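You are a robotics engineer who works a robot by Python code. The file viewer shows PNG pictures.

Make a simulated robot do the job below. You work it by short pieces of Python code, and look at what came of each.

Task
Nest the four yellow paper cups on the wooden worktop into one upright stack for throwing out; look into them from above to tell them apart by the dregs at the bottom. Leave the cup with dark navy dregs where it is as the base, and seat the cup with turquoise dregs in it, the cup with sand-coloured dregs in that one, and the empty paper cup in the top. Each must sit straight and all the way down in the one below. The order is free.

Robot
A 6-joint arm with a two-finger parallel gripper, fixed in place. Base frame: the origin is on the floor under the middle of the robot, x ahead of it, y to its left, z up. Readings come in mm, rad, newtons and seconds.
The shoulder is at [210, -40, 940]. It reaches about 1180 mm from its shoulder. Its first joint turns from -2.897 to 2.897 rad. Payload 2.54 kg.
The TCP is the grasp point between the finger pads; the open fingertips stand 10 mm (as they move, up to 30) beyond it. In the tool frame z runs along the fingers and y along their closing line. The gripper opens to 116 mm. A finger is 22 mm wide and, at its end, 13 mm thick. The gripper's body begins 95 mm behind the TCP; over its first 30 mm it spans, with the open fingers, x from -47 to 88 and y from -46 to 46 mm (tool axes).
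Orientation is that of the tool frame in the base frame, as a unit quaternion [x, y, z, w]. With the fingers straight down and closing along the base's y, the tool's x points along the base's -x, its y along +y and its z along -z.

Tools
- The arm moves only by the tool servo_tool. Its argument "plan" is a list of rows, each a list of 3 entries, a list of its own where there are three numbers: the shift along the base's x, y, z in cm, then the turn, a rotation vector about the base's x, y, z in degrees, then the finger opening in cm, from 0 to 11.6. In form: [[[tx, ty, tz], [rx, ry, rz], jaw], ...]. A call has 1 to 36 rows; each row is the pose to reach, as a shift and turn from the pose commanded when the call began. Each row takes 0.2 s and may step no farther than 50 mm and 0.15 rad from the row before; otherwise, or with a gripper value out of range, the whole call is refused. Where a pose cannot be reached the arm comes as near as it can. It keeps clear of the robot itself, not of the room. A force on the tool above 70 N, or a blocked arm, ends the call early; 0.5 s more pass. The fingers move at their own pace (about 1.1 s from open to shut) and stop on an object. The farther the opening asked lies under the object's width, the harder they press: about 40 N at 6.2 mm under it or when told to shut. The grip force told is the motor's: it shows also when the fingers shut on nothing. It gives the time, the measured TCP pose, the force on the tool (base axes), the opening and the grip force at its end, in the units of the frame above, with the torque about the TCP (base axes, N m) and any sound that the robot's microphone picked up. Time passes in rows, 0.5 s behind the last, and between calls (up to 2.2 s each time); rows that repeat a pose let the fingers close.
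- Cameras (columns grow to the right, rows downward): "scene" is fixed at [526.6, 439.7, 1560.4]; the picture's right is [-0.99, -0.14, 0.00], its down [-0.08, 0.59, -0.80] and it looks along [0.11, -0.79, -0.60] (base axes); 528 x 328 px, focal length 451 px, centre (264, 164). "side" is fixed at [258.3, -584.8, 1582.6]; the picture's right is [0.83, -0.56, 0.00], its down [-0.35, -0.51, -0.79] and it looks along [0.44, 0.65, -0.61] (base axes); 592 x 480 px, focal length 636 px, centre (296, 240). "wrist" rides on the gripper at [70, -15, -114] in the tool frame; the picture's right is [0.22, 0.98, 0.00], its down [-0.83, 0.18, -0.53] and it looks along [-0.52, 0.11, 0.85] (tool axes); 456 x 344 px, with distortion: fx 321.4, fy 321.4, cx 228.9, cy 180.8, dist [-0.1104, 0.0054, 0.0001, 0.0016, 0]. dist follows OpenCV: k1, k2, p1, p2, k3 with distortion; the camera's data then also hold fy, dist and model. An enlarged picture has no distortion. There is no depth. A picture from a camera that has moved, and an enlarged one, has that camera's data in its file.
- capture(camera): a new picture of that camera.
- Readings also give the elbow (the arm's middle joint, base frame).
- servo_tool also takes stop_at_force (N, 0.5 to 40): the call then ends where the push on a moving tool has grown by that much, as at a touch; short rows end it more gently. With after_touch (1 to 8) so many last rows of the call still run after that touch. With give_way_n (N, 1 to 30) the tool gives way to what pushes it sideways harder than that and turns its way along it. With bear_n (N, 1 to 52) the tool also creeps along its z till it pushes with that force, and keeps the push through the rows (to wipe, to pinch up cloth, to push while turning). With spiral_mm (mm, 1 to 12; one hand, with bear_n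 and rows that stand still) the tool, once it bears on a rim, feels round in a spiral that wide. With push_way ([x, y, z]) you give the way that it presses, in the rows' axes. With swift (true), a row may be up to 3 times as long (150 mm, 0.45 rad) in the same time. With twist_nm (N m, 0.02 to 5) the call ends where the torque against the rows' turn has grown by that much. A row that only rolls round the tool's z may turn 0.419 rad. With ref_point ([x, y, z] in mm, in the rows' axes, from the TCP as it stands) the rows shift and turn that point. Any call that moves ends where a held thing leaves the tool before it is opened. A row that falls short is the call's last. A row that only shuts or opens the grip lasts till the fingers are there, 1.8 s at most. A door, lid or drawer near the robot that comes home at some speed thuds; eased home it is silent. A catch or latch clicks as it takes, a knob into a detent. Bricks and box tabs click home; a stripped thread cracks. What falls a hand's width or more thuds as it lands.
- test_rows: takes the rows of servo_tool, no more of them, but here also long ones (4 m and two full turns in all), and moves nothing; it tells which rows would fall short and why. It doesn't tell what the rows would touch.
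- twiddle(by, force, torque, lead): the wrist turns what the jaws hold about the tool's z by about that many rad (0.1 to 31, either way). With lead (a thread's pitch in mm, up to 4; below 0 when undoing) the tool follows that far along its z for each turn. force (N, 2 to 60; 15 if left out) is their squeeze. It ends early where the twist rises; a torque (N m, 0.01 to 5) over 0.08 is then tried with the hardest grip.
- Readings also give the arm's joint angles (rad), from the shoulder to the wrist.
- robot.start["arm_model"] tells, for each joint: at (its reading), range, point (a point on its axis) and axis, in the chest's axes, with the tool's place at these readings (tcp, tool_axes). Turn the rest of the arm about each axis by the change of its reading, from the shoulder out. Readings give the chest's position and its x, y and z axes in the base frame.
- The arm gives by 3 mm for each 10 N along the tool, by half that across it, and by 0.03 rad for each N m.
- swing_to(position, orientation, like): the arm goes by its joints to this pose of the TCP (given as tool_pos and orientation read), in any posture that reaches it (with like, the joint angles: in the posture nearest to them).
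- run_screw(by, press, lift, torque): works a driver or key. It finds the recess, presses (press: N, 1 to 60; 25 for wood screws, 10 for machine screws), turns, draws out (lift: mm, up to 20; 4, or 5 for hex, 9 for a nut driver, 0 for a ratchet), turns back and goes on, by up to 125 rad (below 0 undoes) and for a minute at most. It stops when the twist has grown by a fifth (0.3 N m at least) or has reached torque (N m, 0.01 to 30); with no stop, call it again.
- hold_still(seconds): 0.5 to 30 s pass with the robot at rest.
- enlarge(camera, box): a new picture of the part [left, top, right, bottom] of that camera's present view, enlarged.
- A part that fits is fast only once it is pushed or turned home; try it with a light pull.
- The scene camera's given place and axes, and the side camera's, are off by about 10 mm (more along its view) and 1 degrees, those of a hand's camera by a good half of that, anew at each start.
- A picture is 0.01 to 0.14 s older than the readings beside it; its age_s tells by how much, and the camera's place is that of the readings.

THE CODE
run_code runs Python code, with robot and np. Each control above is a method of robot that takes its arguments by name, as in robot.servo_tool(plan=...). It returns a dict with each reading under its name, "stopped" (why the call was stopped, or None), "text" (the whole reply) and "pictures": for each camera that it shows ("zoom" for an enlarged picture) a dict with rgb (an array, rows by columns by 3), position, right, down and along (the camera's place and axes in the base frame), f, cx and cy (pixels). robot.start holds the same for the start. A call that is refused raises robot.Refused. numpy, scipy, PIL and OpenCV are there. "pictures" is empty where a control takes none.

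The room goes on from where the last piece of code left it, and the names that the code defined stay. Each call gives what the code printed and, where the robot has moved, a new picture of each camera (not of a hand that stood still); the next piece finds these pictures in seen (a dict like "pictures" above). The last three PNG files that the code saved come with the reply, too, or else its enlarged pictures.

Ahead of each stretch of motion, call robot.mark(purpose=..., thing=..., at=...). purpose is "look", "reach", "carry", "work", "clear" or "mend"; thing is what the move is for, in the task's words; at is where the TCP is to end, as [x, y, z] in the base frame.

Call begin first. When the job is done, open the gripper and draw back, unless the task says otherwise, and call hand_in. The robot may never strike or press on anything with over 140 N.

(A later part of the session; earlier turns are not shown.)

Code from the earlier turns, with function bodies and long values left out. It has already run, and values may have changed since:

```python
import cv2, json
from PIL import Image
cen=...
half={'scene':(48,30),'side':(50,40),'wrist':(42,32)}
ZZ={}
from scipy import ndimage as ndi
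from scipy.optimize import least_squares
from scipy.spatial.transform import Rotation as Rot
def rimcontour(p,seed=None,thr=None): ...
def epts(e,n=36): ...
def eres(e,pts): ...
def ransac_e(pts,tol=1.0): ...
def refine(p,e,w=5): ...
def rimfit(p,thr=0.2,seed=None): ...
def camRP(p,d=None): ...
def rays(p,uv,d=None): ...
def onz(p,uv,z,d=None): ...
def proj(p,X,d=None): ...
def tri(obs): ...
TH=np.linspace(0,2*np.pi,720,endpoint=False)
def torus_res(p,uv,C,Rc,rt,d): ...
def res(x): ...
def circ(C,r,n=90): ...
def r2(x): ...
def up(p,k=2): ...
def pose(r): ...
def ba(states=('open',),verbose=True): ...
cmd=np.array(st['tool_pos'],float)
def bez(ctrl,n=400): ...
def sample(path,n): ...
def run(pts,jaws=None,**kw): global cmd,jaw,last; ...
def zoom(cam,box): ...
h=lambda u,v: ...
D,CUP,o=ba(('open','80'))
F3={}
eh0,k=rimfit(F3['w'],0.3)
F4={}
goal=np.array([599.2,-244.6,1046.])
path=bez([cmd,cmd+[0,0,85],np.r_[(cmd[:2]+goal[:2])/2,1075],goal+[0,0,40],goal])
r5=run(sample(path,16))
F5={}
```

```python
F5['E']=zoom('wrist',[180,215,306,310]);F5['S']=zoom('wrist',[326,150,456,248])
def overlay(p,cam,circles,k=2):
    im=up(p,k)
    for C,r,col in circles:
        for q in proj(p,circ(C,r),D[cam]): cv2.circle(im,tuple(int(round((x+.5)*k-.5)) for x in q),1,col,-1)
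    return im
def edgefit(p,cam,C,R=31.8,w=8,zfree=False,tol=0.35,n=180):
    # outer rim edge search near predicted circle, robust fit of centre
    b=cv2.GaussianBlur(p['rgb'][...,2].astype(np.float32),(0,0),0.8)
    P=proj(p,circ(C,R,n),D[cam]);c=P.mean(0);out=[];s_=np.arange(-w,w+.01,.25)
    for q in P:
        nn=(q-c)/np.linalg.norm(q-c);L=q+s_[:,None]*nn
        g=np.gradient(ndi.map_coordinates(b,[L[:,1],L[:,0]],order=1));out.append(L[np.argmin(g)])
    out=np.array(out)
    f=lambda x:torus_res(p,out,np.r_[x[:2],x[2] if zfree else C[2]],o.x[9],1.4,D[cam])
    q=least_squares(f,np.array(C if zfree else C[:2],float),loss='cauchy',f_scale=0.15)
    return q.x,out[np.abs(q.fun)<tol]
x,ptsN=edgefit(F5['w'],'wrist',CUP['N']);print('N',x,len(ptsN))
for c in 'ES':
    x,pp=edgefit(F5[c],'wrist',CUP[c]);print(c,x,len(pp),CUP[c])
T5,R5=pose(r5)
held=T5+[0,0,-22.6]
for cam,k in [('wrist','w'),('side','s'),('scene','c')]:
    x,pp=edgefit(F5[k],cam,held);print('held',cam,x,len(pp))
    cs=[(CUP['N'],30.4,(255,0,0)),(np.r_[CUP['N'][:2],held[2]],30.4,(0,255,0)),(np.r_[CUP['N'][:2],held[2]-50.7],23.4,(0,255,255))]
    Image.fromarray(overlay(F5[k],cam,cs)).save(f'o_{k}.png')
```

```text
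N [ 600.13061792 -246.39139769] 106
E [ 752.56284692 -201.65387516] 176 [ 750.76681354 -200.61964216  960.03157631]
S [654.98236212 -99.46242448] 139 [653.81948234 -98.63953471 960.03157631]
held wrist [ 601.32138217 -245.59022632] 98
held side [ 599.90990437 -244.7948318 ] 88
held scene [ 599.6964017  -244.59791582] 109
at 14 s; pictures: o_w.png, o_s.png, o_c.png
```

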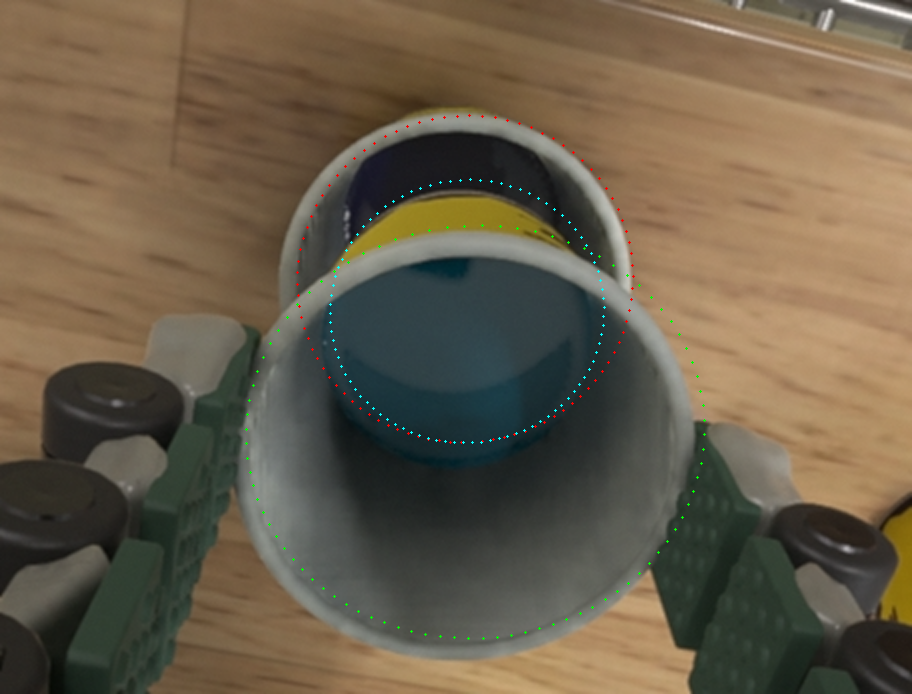

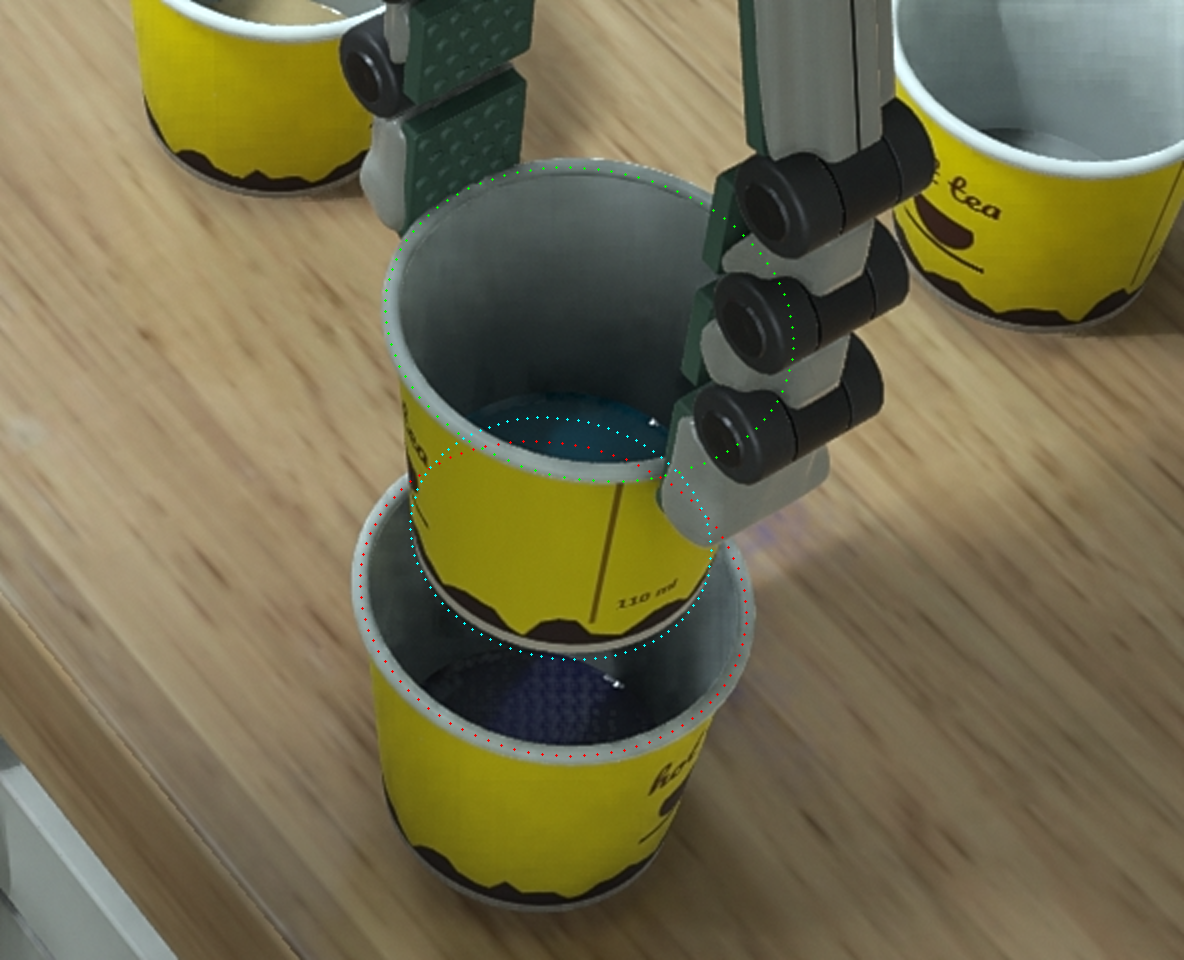

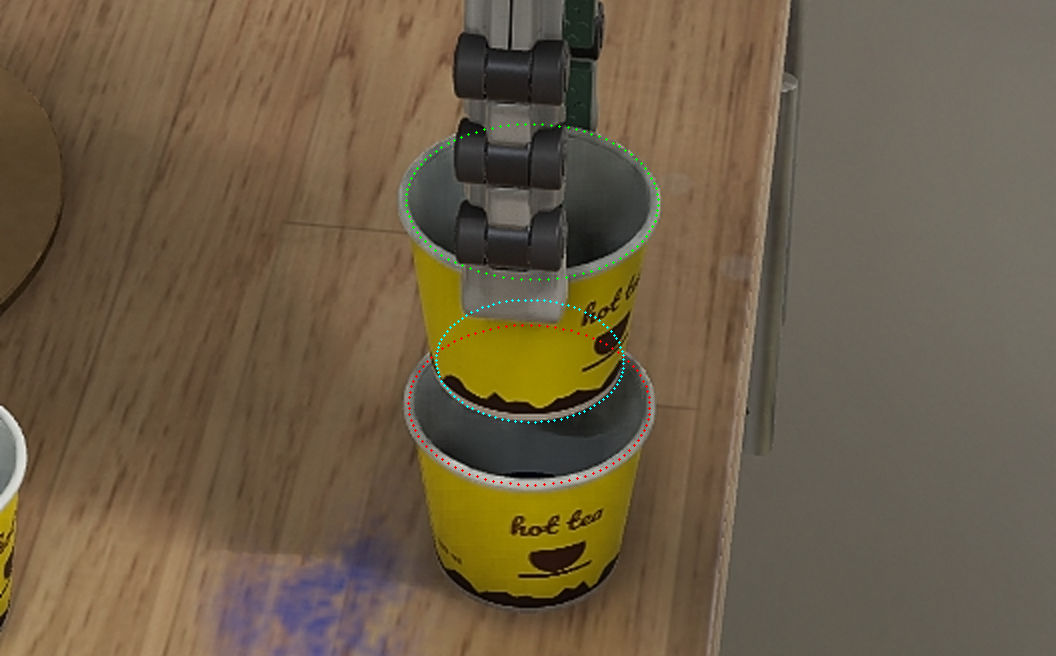

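```python
goal=np.array([598.5,-245.0,988.5])
robot.mark(purpose='carry',thing='cup with turquoise dregs',at=goal.tolist())
pts=[np.r_[goal[:2],z] for z in [1036,1024,1012,1002,996,993,991,989.5,988.5]]
r6=run(pts,stop_at_force=2.5)
def look3():
    F={}
    F['w']=zoom('wrist',[150,62,330,218])
    F['s']=zoom('side',[318,362,424,448])
    F['c']=zoom('scene',[228,170,324,230])
    for k in F: Image.fromarray(up(F[k])).save(f'l_{k}.png')
    return F
F6=look3()
```

```text
time_s: 16.8
tool_pos: [598.6, -244.2, 1009.2]
orientation: [0.0, 1.0, 0.001, -0.001]
ft_force: [-0.2, 0.3, 0.4]
ft_torque: [0.0, -0.03, -0.01]
gripper_width: 57.9
grasp_force: 1.6
joint angles: [0.483, -0.08, 0.0, 1.902, -0.002, 1.573, -0.482]
elbow: [178.8, -25.3, 1384.3]
joints allow a turn about the tool's z of: [3.491, -2.443]
chest position: [211.0, -0.3, 939.4]
chest axes: [[1.0, 0.0, -0.0006], [0.0, 1.0, 0.0006], [0.0006, -0.0006, 1.0]]
stopped in row 5: the force on the tool changed by as much as was asked; the commanded pose now lies on the row's line, as far along as the tool got
at 17 s; pictures: scene, wrist, side, l_w.png, l_s.png, l_c.png
```

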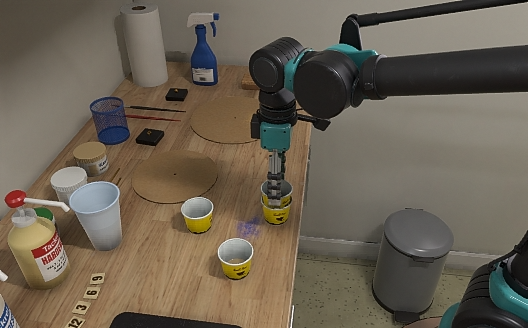

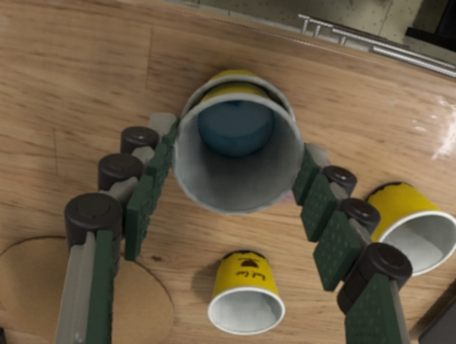

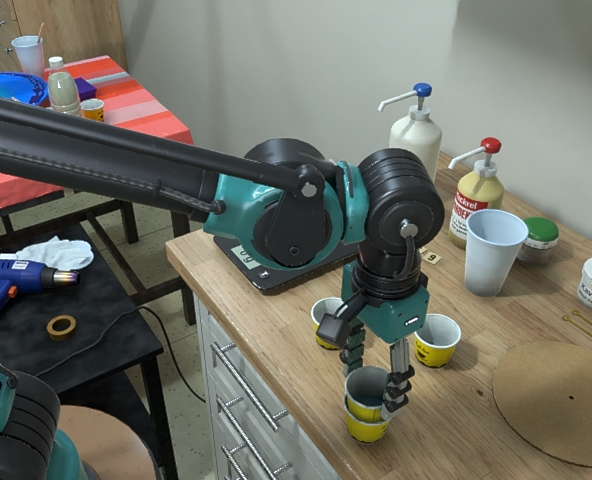

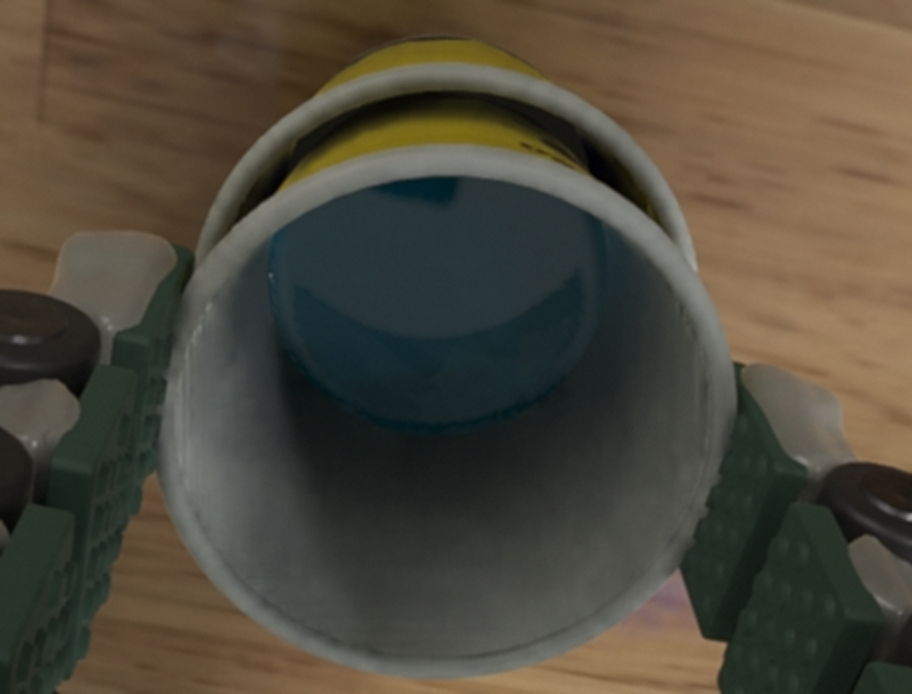

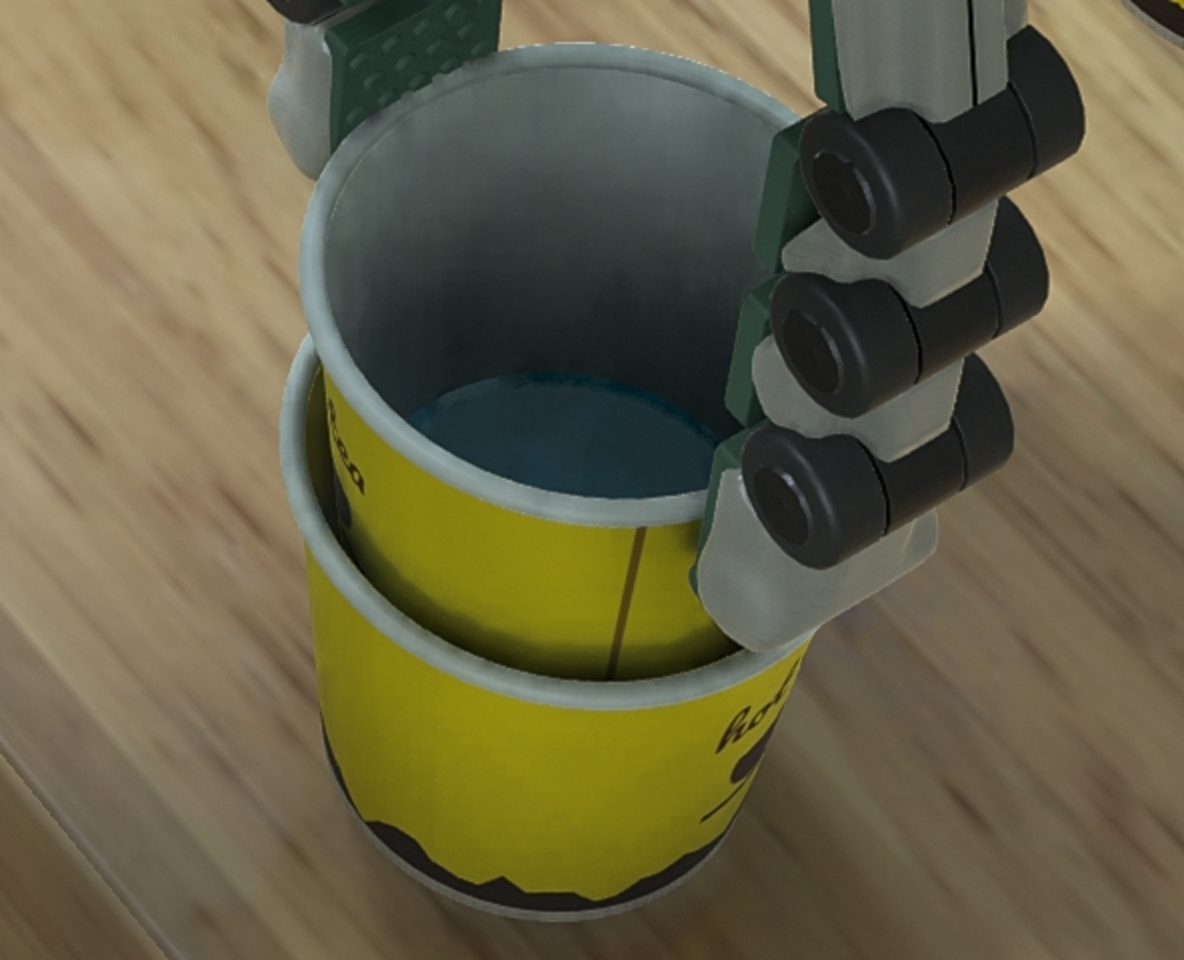

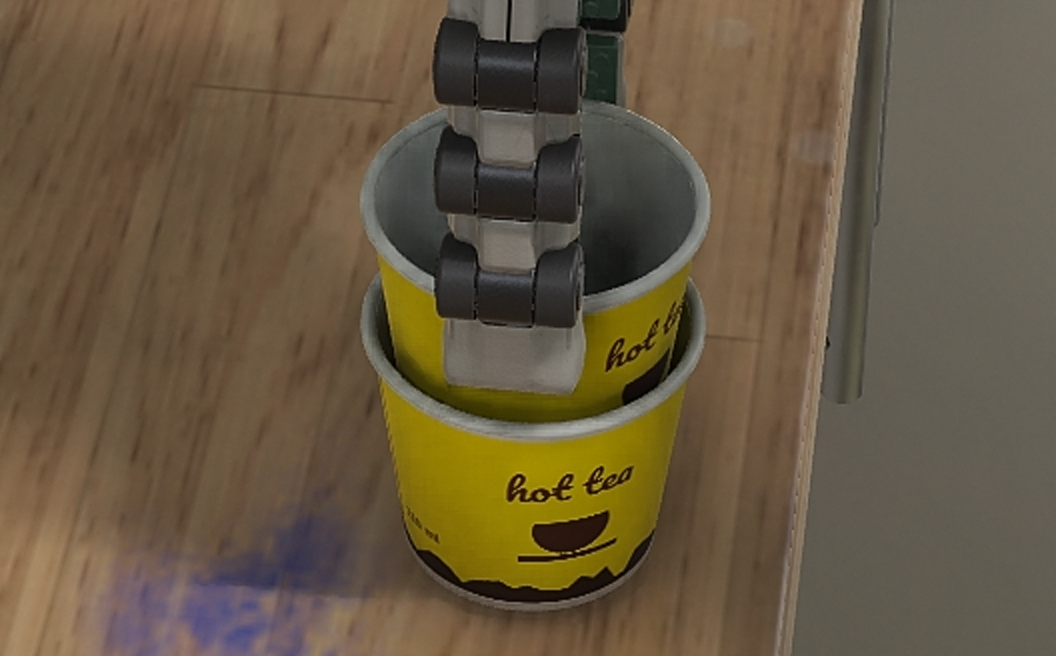

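```python
def edgepts(p,cam,C,R=31.8,w=8,n=180):
    b=cv2.GaussianBlur(p['rgb'][...,2].astype(np.float32),(0,0),0.8)
    P=proj(p,circ(C,R,n),D[cam]);c=P.mean(0);out=[];s_=np.arange(-w,w+.01,.25)
    for q in P:
        nn=(q-c)/np.linalg.norm(q-c);L=q+s_[:,None]*nn
        g=np.gradient(ndi.map_coordinates(b,[L[:,1],L[:,0]],order=1))
        if g.min()<-1.0: out.append(L[np.argmin(g)])
    return np.array(out)
def torus_res2(p,uv,C,tilt,Rc,rt,d):
    P,r=rays(p,uv,d);Rm=Rot.from_rotvec([tilt[0],tilt[1],0]).as_matrix()
    P=(P-C)@Rm;r=r@Rm
    ring=np.c_[Rc*np.cos(TH),Rc*np.sin(TH),0*TH]-P
    t=r@ring.T
    dist=np.sqrt(np.maximum((ring**2).sum(1)[None]-t**2,0)).min(1)
    Q=P+r*((-P[2])/r[:,2])[:,None]
    return dist*np.sign(np.hypot(*Q[:,:2].T)-Rc)-rt
CN={'w':'wrist','s':'side','c':'scene'}
def fit3(F,C,keys='sc',w=8):
    x=np.r_[C,0,0]
    for ww in (w,4):
        pp={k:edgepts(F[k],CN[k],x[:3],w=ww) for k in keys}
        f=lambda x:np.concatenate([torus_res2(F[k],pp[k],x[:3],np.radians(x[3:]),o.x[9],1.4,D[CN[k]]) for k in keys])
        q=least_squares(f,x,loss='cauchy',f_scale=0.2);x=q.x
    return x.round(1),int((np.abs(q.fun)<.35).sum()),len(q.fun)
print('N',fit3(F6,CUP['N']))
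for z in (988,990,992): print('T',fit3(F6,np.r_[CUP['N'][:2],z]))
print('T before',fit3(F5,held), r5['tool_pos'])
print(r6.keys())
```

```text
N (array([ 598.3, -245. ,  962.3,    0.3,   -0.1]), 206, 246)
T (array([ 598.5, -245.2,  991.1,    0.6,    0.1]), 204, 280)
T (array([ 598.4, -245.2,  991.1,    0.7,    0.2]), 204, 278)
T (array([ 598.4, -245.2,  991.1,    0.8,    0.1]), 204, 278)
T before (array([ 599.8, -244.8, 1025.1,   -0.3,   -0. ]), 191, 290) [599.9, -244.3, 1047.7]
dict_keys(['stopped', 'text', 'time_s', 'tool_pos', 'orientation', 'ft_force', 'ft_torque', 'gripper_width', 'grasp_force', 'joint angles', 'elbow', "joints allow a turn about the tool's z of", 'chest position', 'chest axes', 'stopped in row 5', 'pictures'])
at 17 s; pictures: none, as the robot has not moved
```

```python
A={}
for cam,k in (('side','s'),('scene','c')):
    u,v=cen[cam]['N'];a,b=half[cam]
    A[k]=zoom(cam,[u-a,v-b,u+a,v+b])
    Image.fromarray(np.hstack([ZZ[cam,'N']['rgb'],A[k]['rgb']])).save(f'cmp_{k}.png')
print('N start',fit3({'s':ZZ['side','N'],'c':ZZ['scene','N']},CUP['N']))
print('N hover',fit3(F5,CUP['N']))
print('N now',fit3(A,CUP['N']+[0,0,2]))
```

```text
N start (array([ 598.8, -244.7,  960.1,   -0. ,    0.1]), 338, 360)
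N hover (array([ 598.8, -244.8,  960.1,    0. ,    0.2]), 248, 268)
N now (array([ 598.2, -245. ,  962.3,    0.4,    0.1]), 202, 244)
at 17 s; pictures: cmp_s.png, cmp_c.png
```

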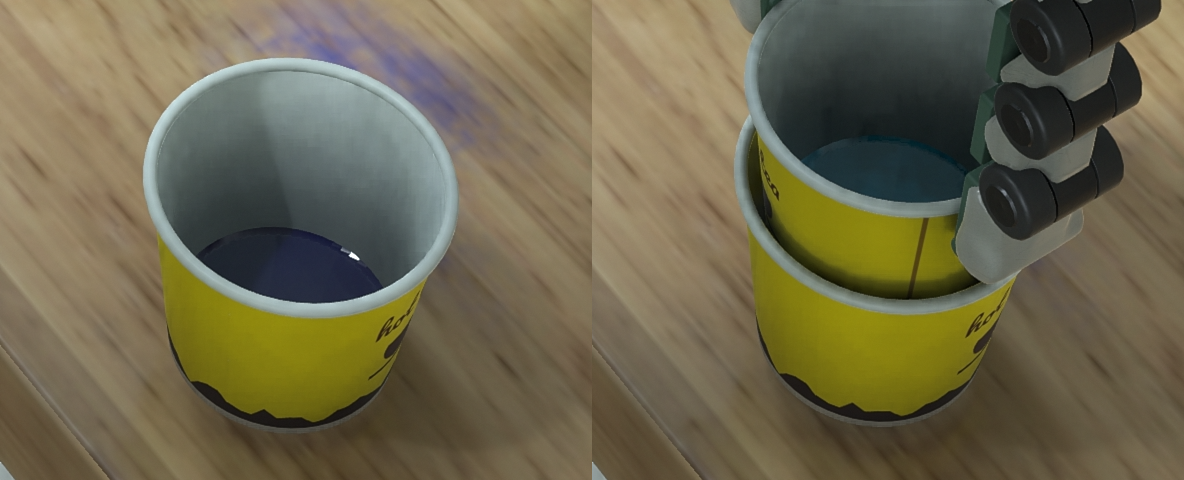

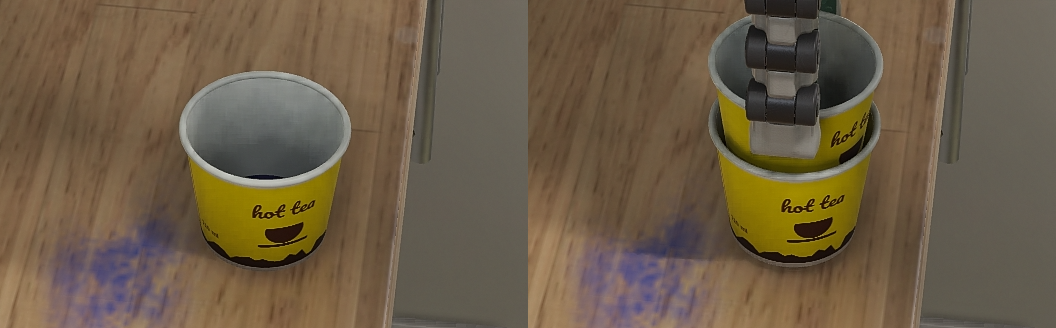

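```python
g=cmd+[0,0,-3.0]
robot.mark(purpose='carry',thing='cup with turquoise dregs',at=g.tolist())
r7=run([cmd+[0,0,-1.8],g,g,g],[5.76,5.76,5.76,7.2])
F7=look3()
print('N',fit3(F7,CUP['N']))
for z in (967,975,982,989): print('T',fit3(F7,np.r_[CUP['N'][:2],z]))
```

```text
time_s: 18.1
tool_pos: [598.1, -243.3, 1005.0]
orientation: [0.001, 1.0, 0.001, 0.001]
ft_force: [0.2, -0.1, 0.2]
mean force: [0.17, 0.01, -0.05]
ft_torque: [-0.03, -0.07, 0.03]
gripper_width: 71.7
grasp_force: 0.1
joint angles: [0.483, -0.079, 0.0, 1.911, 0.002, 1.569, -0.482]
elbow: [178.8, -25.3, 1384.3]
joints allow a turn about the tool's z of: [3.491, -2.443]
chest position: [211.0, -0.3, 939.4]
chest axes: [[1.0, 0.0, -0.0006], [0.0, 1.0, 0.0006], [0.0006, -0.0006, 1.0]]
N (array([ 598.6, -244.1,  959.9,   -0.6,    0.4]), 196, 221)
T (array([ 598.9, -244.5,  966.7,   -0.1,   -0.1]), 36, 135)
T (array([ 598.8, -243.7,  975.7,    0.6,    1.4]), 38, 115)
T (array([ 598.5, -244.2,  982.5,   -2.6,   -0.5]), 52, 139)
T (array([ 598.7, -244.3,  988.3,    0.3,   -0. ]), 248, 284)
at 18 s; pictures: scene, wrist, side, l_w.png, l_s.png, l_c.png
```

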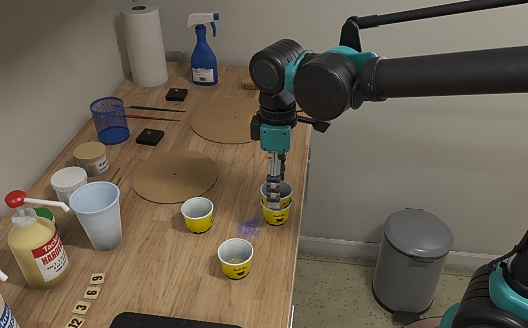

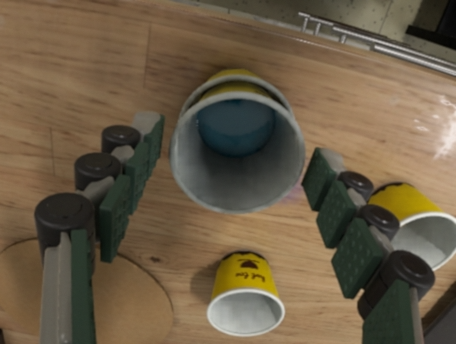

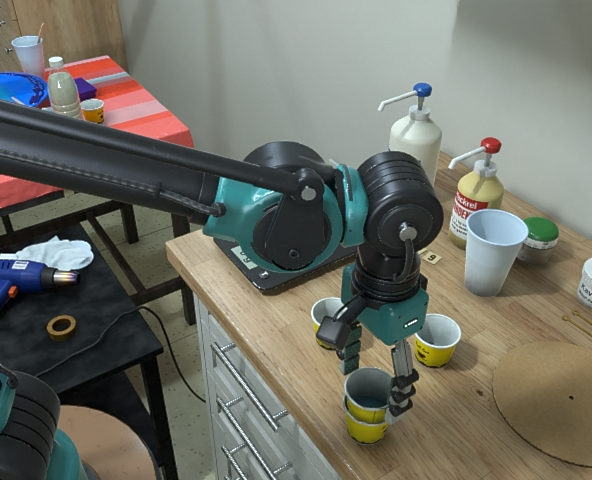

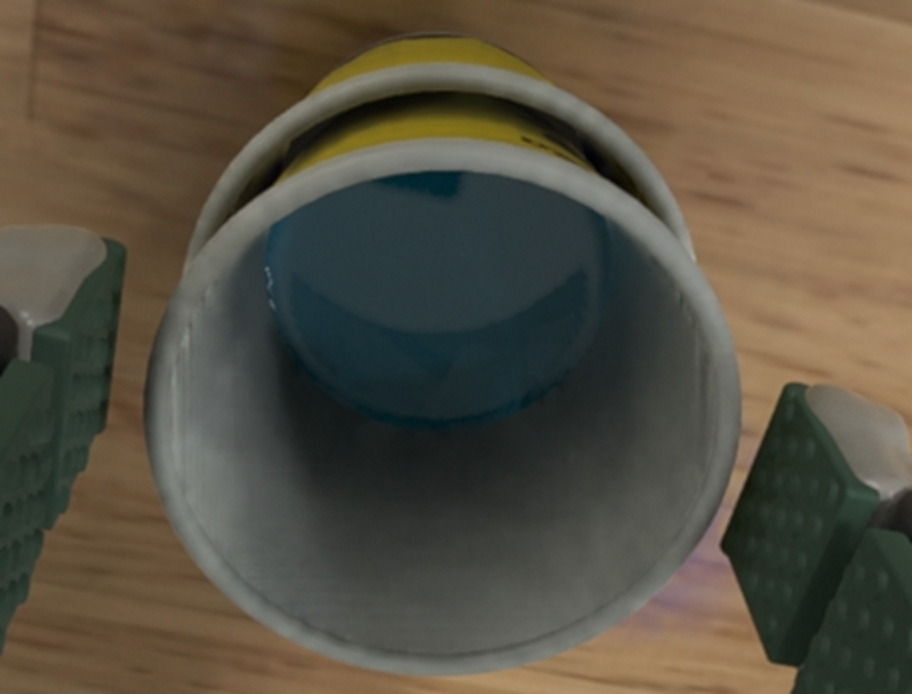

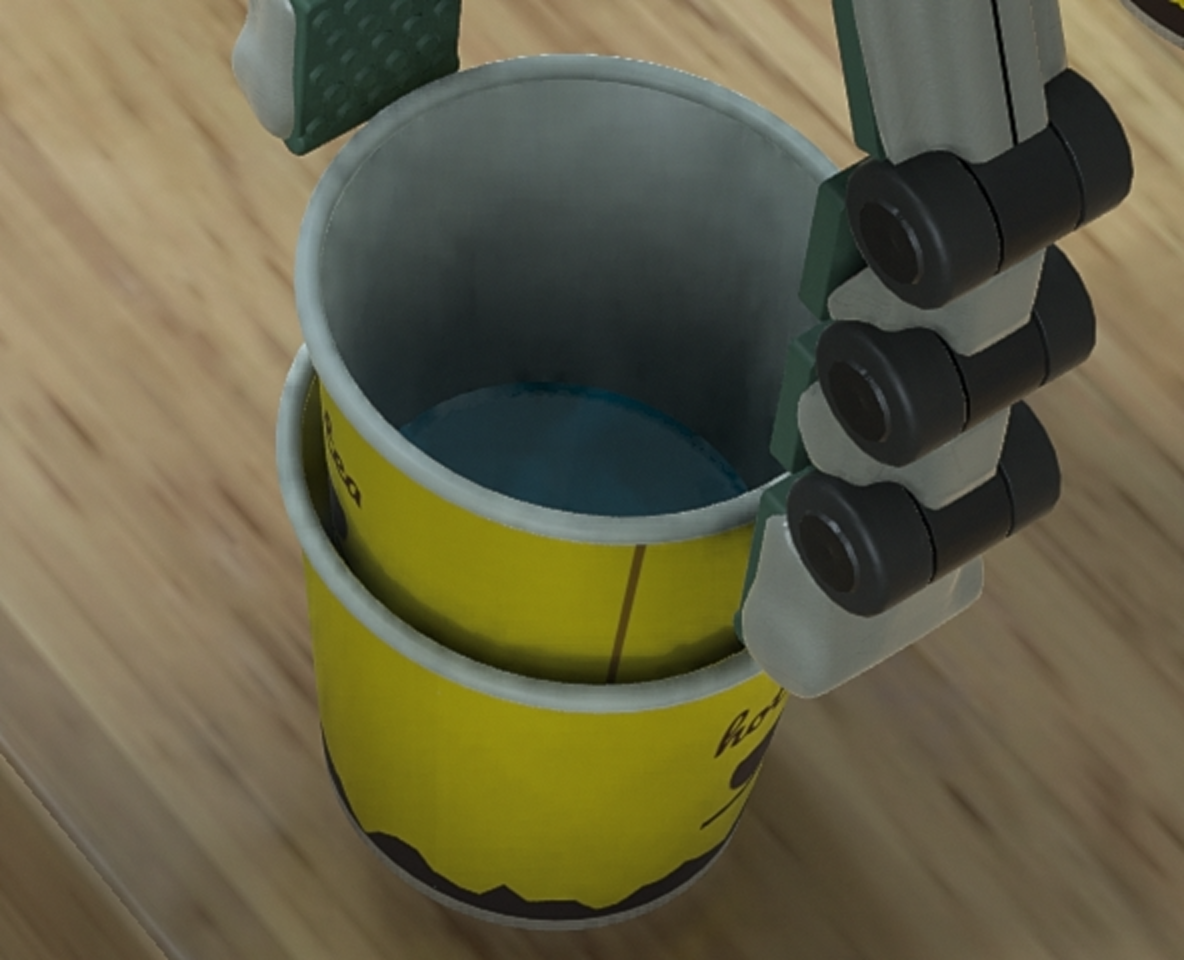

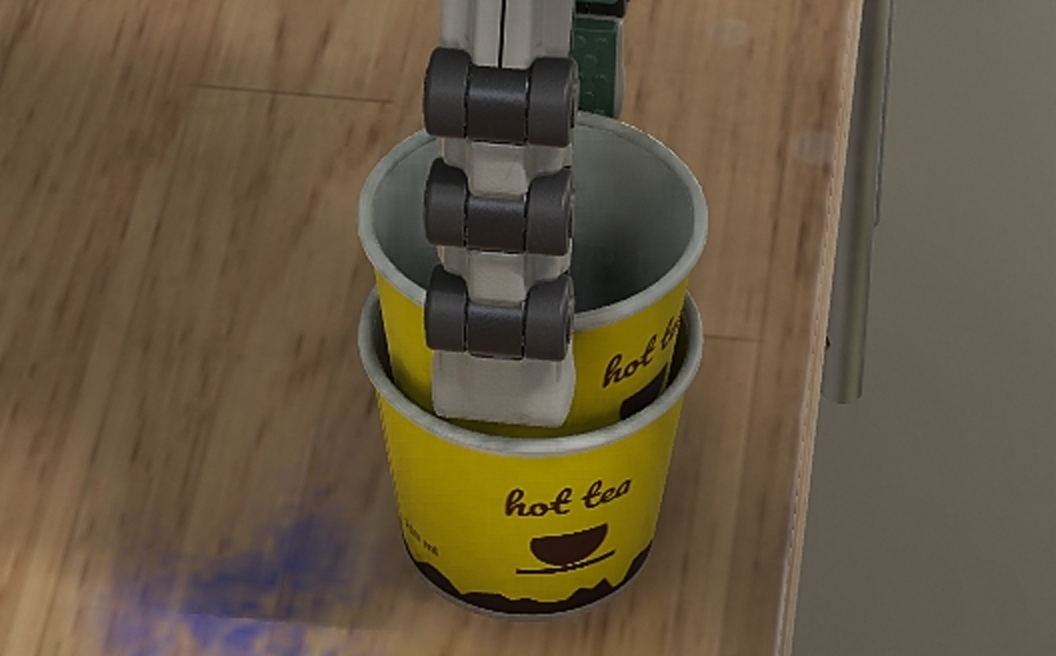

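```python
XY=np.array([598.7,-244.9])
robot.mark(purpose='work',thing='cup with turquoise dregs',at=[598.7,-244.9,1015.])
run([np.r_[XY,z] for z in (1013,1021,1024,1024,1024,1023)],[7.2,7.2,6.6,5.3,5.3,5.3])
r8=run([np.r_[XY,z] for z in [1021,1019.5,1018.5]+list(np.arange(1017.8,1008,-0.7))],stop_at_force=7)
F8=look3()
print('N',fit3(F8,CUP['N']))
for z in (980,984,988): print('T',fit3(F8,np.r_[CUP['N'][:2],z]))
```

```text
time_s: 20.4
tool_pos: [599.1, -243.3, 1023.7]
orientation: [0.001, 1.0, 0.002, 0.001]
ft_force: [-0.5, -0.5, 0.3]
ft_torque: [0.06, 0.01, 0.0]
gripper_width: 52.8
grasp_force: 0.0
joint angles: [0.485, -0.089, 0.0, 1.864, 0.003, 1.571, -0.485]
elbow: [175.6, -20.6, 1381.5]
joints allow a turn about the tool's z of: [3.491, -2.443]
chest position: [211.0, -0.3, 939.4]
chest axes: [[1.0, 0.0, -0.0006], [0.0, 1.0, 0.0006], [0.0006, -0.0006, 1.0]]
time_s: 22.4
tool_pos: [597.3, -245.1, 1017.2]
orientation: [0.001, 1.0, 0.002, 0.001]
ft_force: [0.1, -0.1, 1.9]
ft_torque: [0.03, -0.03, 0.03]
gripper_width: 52.8
grasp_force: 0.1
joint angles: [0.487, -0.087, 0.0, 1.878, 0.003, 1.571, -0.487]
elbow: [174.5, -24.0, 1383.4]
joints allow a turn about the tool's z of: [3.491, -2.443]
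chest position: [211.0, -0.3, 939.4]
chest axes: [[1.0, 0.0, -0.0006], [0.0, 1.0, 0.0006], [0.0006, -0.0006, 1.0]]
stopped in row 7: the force on the tool changed by as much as was asked; the commanded pose now lies on the row's line, as far along as the tool got
N (array([ 598.3, -244.1,  959.8,   -0.5,    0.2]), 212, 238)
T (array([ 598.6, -243.7,  977.7,    2.2,   -0. ]), 43, 117)
T (array([ 598.4, -244.8,  987.5,   -1.6,    0.2]), 190, 258)
T (array([ 598.3, -243.9,  988.4,   -0.6,   -0.3]), 221, 279)
at 22 s; pictures: scene, wrist, side, l_w.png, l_s.png, l_c.png
```

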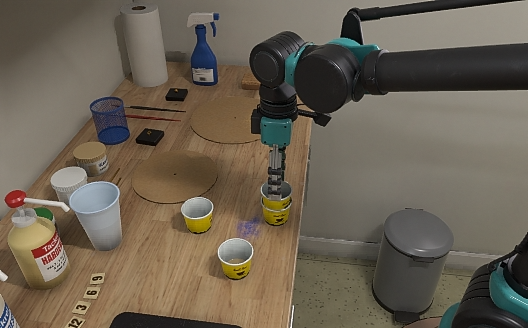

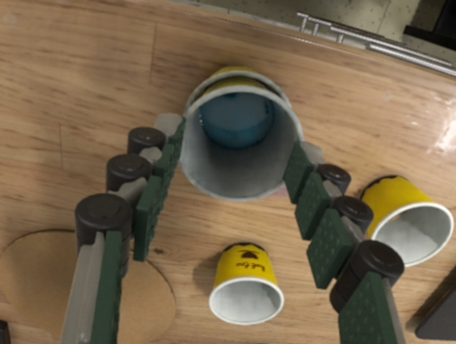

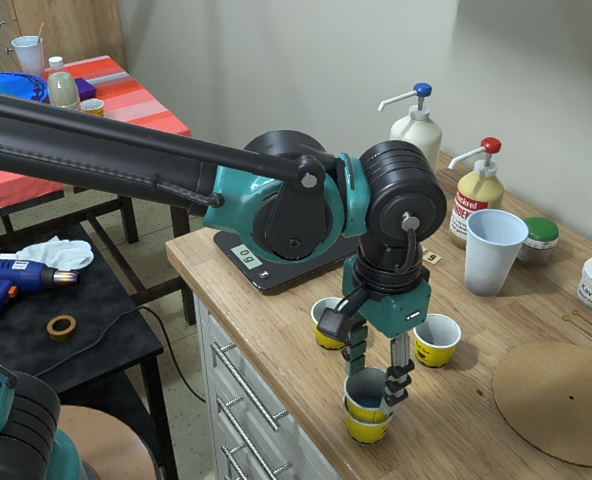

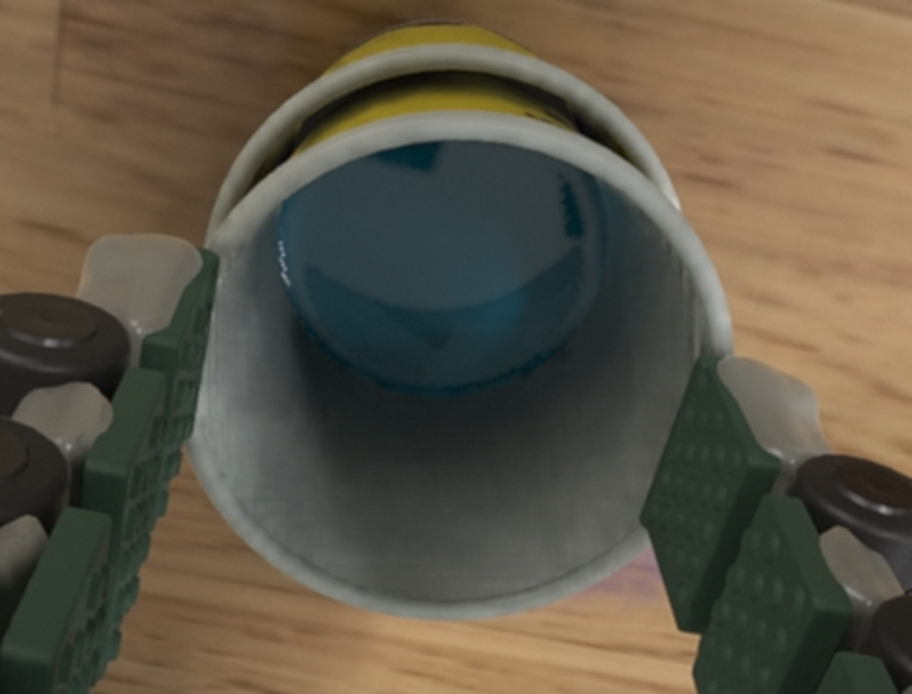

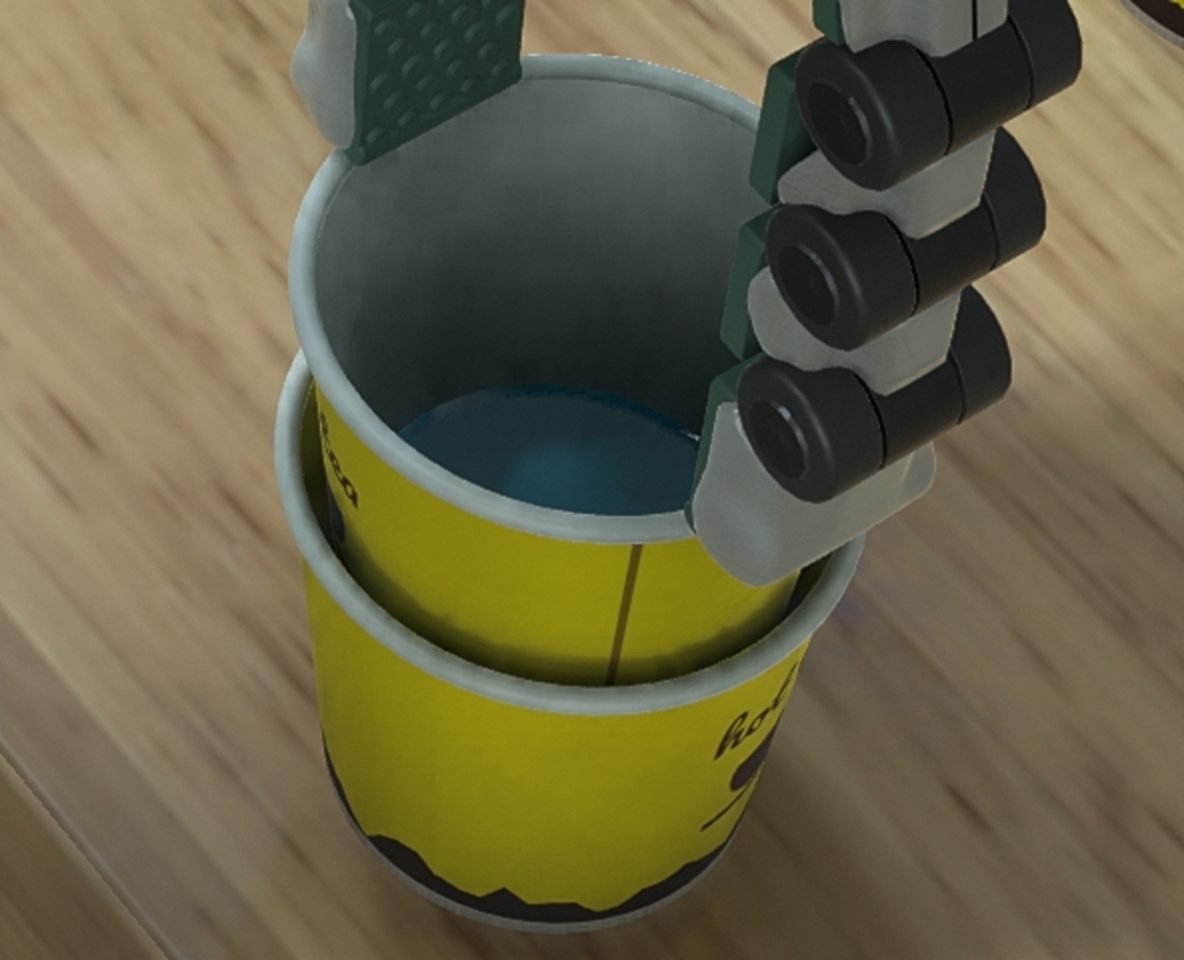

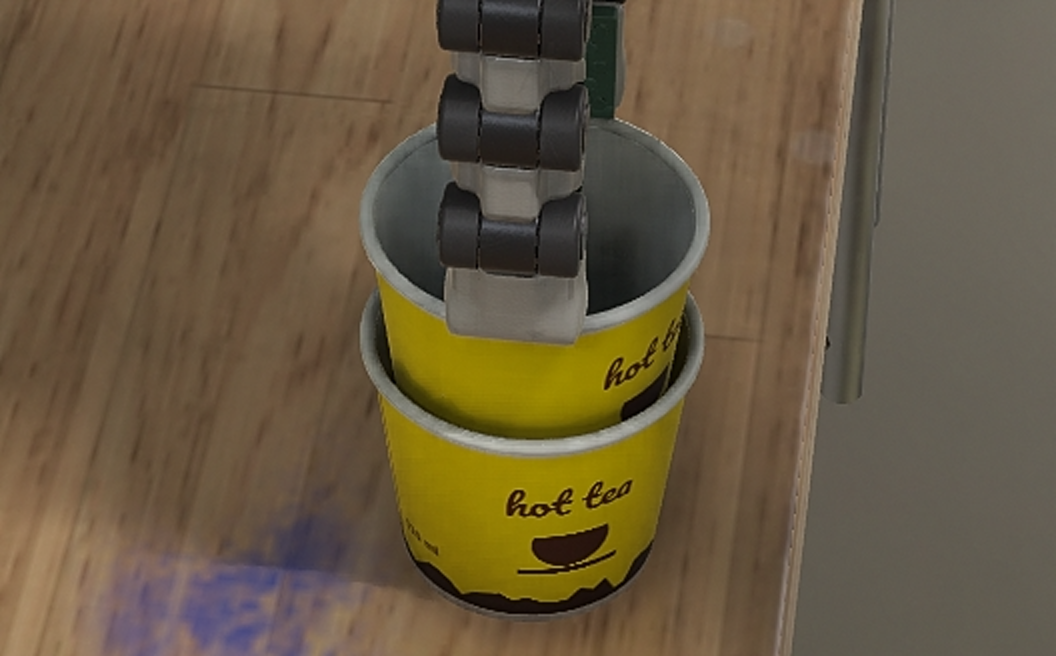

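```python
cmd=np.array([598.6,-245.7,1016.2])
goal=np.array([654.0,-99.6,978.5])
robot.mark(purpose='reach',thing='cup with sand-coloured dregs',at=goal.tolist())
path=bez([cmd,cmd+[0,0,45],np.r_[(cmd[:2]+goal[:2])/2,1055],goal+[0,0,85],goal+[0,0,45],goal])
pts=sample(path,11);print(pts.round(0))
r9=run(np.vstack([pts,[goal]]),[5.3,5.3,6.2,7.1,8,8,8,8,8,8,8,5.76])
F9={'w':zoom('wrist',[150,72,330,218]),'s':zoom('side',[282,272,388,358]),'c':zoom('scene',[180,215,292,285])}
```

```text
[[ 599. -245. 1021.]
 [ 601. -239. 1034.]
 [ 607. -223. 1045.]
 [ 616. -199. 1051.]
 [ 626. -172. 1052.]
 [ 637. -144. 1049.]
 [ 647. -119. 1038.]
 [ 652. -104. 1018.]
 [ 654. -100.  998.]
 [ 654. -100.  984.]
 [ 654. -100.  978.]]
time_s: 25.8
tool_pos: [654.5, -98.4, 979.6]
orientation: [0.001, 1.0, 0.001, -0.002]
ft_force: [-0.7, -0.4, 0.3]
ft_torque: [-0.02, -0.02, -0.03]
gripper_width: 57.6
grasp_force: 1.5
joint angles: [0.131, -0.028, 0.0, 1.986, 0.0, 1.573, -0.127]
elbow: [195.7, -37.5, 1385.2]
joints allow a turn about the tool's z of: [3.142, -2.793]
chest position: [211.0, 0.0, 939.4]
chest axes: [[1.0, 0.0, -0.0007], [0.0, 1.0, 0.0004], [0.0007, -0.0004, 1.0]]
at 26 s; pictures: scene, wrist, side, 083_zoom.png, 084_zoom.png, 085_zoom.png
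```

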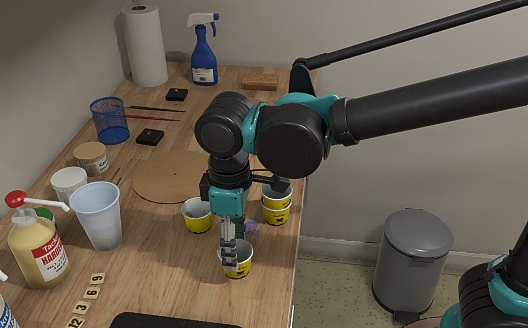

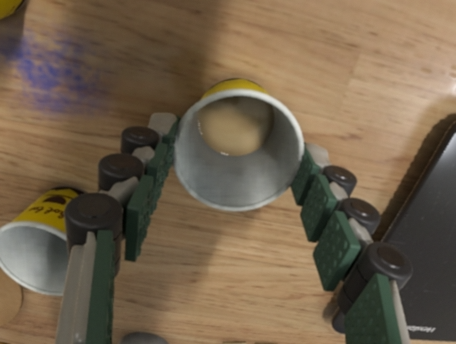

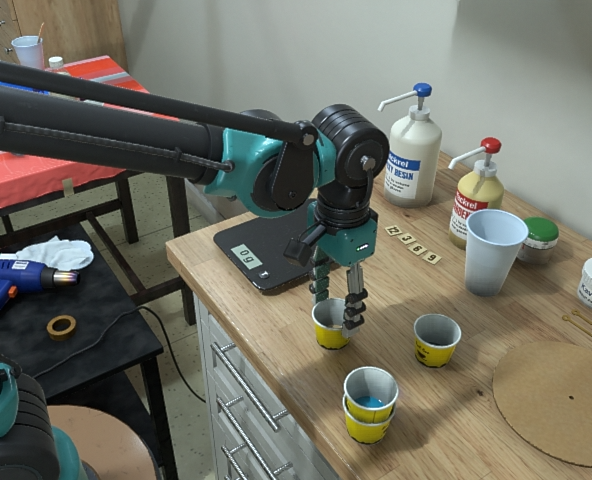

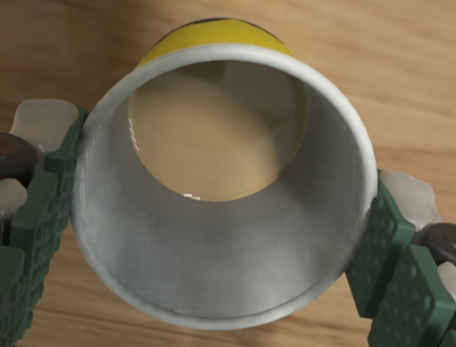

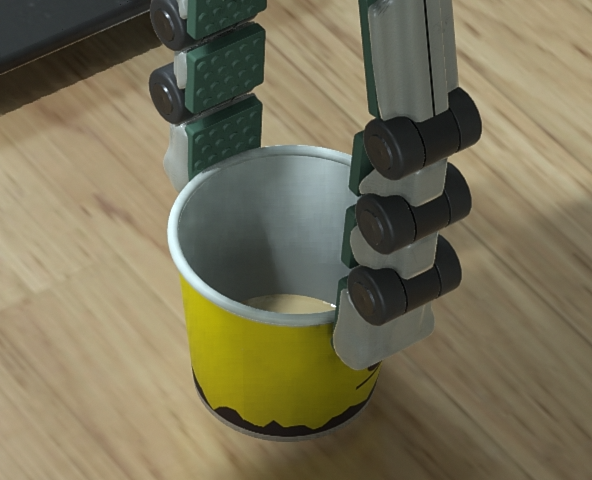

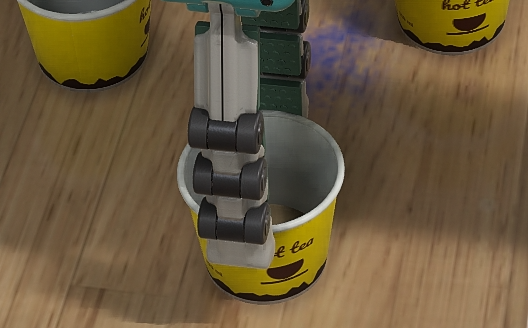

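```python
Fs={'s':zoom('side',[318,362,424,448]),'c':zoom('scene',[228,170,324,230])}
print('T',fit3(Fs,np.r_[CUP['N'][:2],988.3]),'S',fit3(F9,CUP['S']))
goal=np.array([598.6,-244.8,1070.])
robot.mark(purpose='carry',thing='cup with sand-coloured dregs',at=[598.6,-244.8,1033.])
path=bez([cmd,cmd+[0,0,75],cmd+[0,0,125],np.r_[(cmd[:2]+goal[:2])/2,1105],goal+[0,0,35],goal])
pts=sample(path,13);print(pts.round(0))
r10=run(pts)
F10={'w':zoom('wrist',[130,30,340,218]),'s':zoom('side',[300,305,460,450]),'c':zoom('scene',[205,138,350,228])}
print('T',fit3(F10,np.r_[CUP['N'][:2],988.3]),'S',fit3(F10,np.array(r10['tool_pos'])-[0,0,19.6]))
```

```text
T (array([ 598.4, -244.3,  988.8,    0.1,    0.1]), 260, 326) S (array([654.5, -99.9, 959.2,   2.1,   0.2]), 188, 264)
[[ 654. -100.  983.]
 [ 654. -100.  995.]
 [ 654. -100. 1012.]
 [ 653. -103. 1035.]
 [ 650. -111. 1060.]
 [ 643. -128. 1080.]
 [ 634. -153. 1092.]
 [ 624. -179. 1097.]
 [ 615. -203. 1097.]
 [ 607. -224. 1092.]
 [ 601. -239. 1084.]
 [ 599. -244. 1074.]
 [ 599. -245. 1070.]]
time_s: 28.7
tool_pos: [597.7, -244.8, 1071.5]
orientation: [0.001, 1.0, -0.001, 0.001]
ft_force: [0.6, -0.9, -0.3]
ft_torque: [0.03, 0.01, 0.05]
gripper_width: 57.6
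grasp_force: 1.0
joint angles: [0.483, -0.113, 0.0, 1.737, 0.002, 1.569, -0.483]
elbow: [165.4, -16.0, 1382.3]
joints allow a turn about the tool's z of: [3.491, -2.443]
chest position: [211.0, -0.3, 939.4]
chest axes: [[1.0, 0.0, -0.0006], [0.0, 1.0, 0.0006], [0.0006, -0.0006, 1.0]]
T (array([ 598.4, -244.3,  988.5,    0.1,    0.5]), 207, 257) S (array([ 598.9, -245.7, 1051.7,    0. ,   -0.2]), 158, 280)
at 29 s; pictures: scene, wrist, side, 090_zoom.png, 091_zoom.png, 092_zoom.png
```

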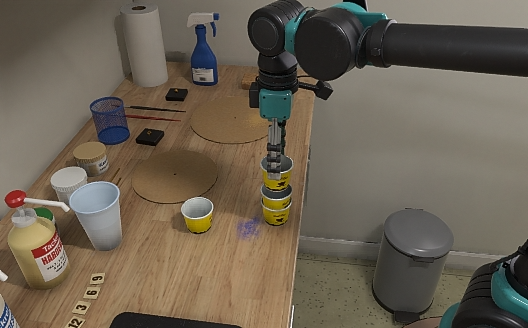

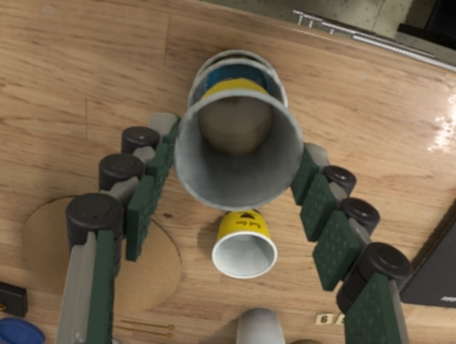

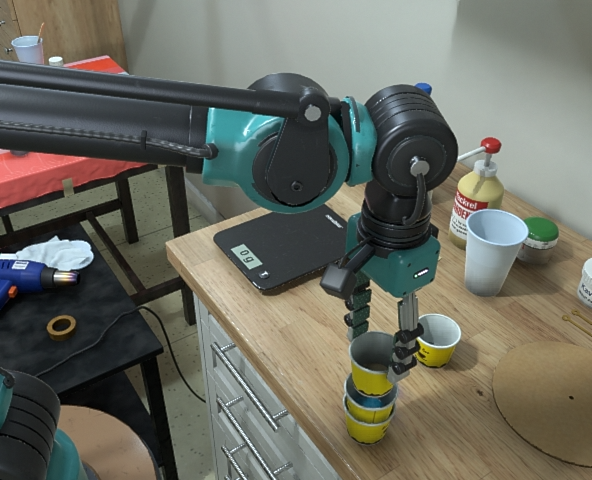

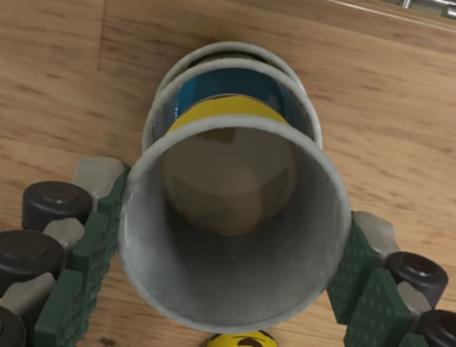

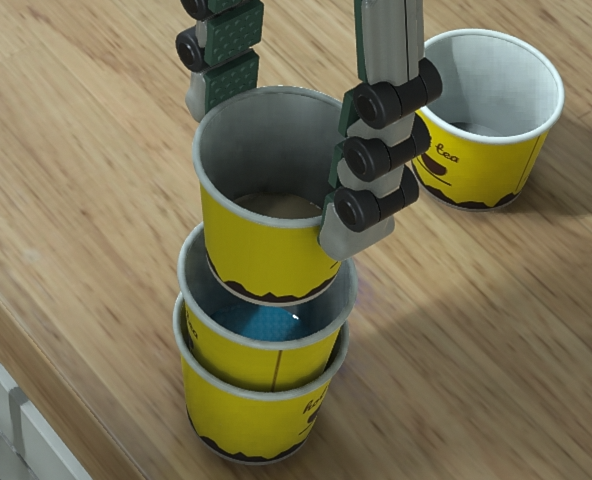

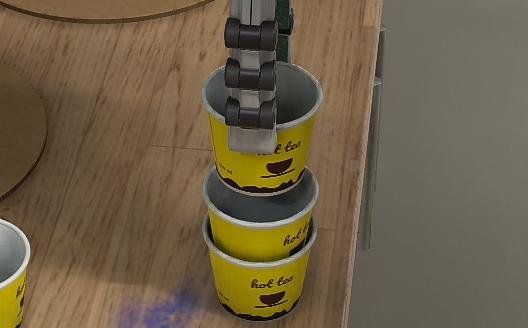

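```python
XY=np.array([598.1,-243.9])
robot.mark(purpose='carry',thing='cup with sand-coloured dregs',at=[598.1,-243.9,1032.5])
r11=run([np.r_[XY,z] for z in (1065,1056,1047,1041,1037.5,1035.5,1034,1033,1032.3)])
def look3(dz=0):
    F={'w':zoom('wrist',[150,62,330,218]),'s':zoom('side',[300,335-dz,445,452]),'c':zoom('scene',[216,153-dz*.6,336,228])}
    for k in F: Image.fromarray(up(F[k])).save(f'l_{k}.png')
    return F
F11=look3()
for n,z in (('N',960),('T',988.4),('S',1014),('S',1017)): print(n,fit3(F11,np.r_[598.4,-244.3,z]))
```

```text
time_s: 30.7
tool_pos: [597.6, -242.2, 1034.8]
orientation: [0.001, 1.0, -0.001, 0.0]
ft_force: [-0.4, 0.5, 0.9]
ft_torque: [0.04, 0.0, 0.01]
gripper_width: 57.9
grasp_force: 1.4
joint angles: [0.482, -0.101, 0.0, 1.831, 0.0, 1.569, -0.48]
elbow: [168.6, -22.6, 1382.9]
joints allow a turn about the tool's z of: [3.491, -2.443]
chest position: [211.0, -0.3, 939.4]
chest axes: [[1.0, 0.0, -0.0006], [0.0, 1.0, 0.0006], [0.0006, -0.0006, 1.0]]
stopped in row 9: the held thing left the tool; the commanded pose is now the measured one
N (array([ 598. , -244.1,  960. ,   -1.3,    0.3]), 227, 280)
T (array([ 598. , -243.6,  988.4,   -0.4,    0.6]), 197, 244)
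S (array([ 597.4, -244. , 1015.8,    0.4,   -0.3]), 183, 294)
S (array([ 597.4, -244. , 1015.8,    0.4,   -0.2]), 185, 294)
at 31 s; pictures: scene, wrist, side, l_w.png, l_s.png, l_c.png
```

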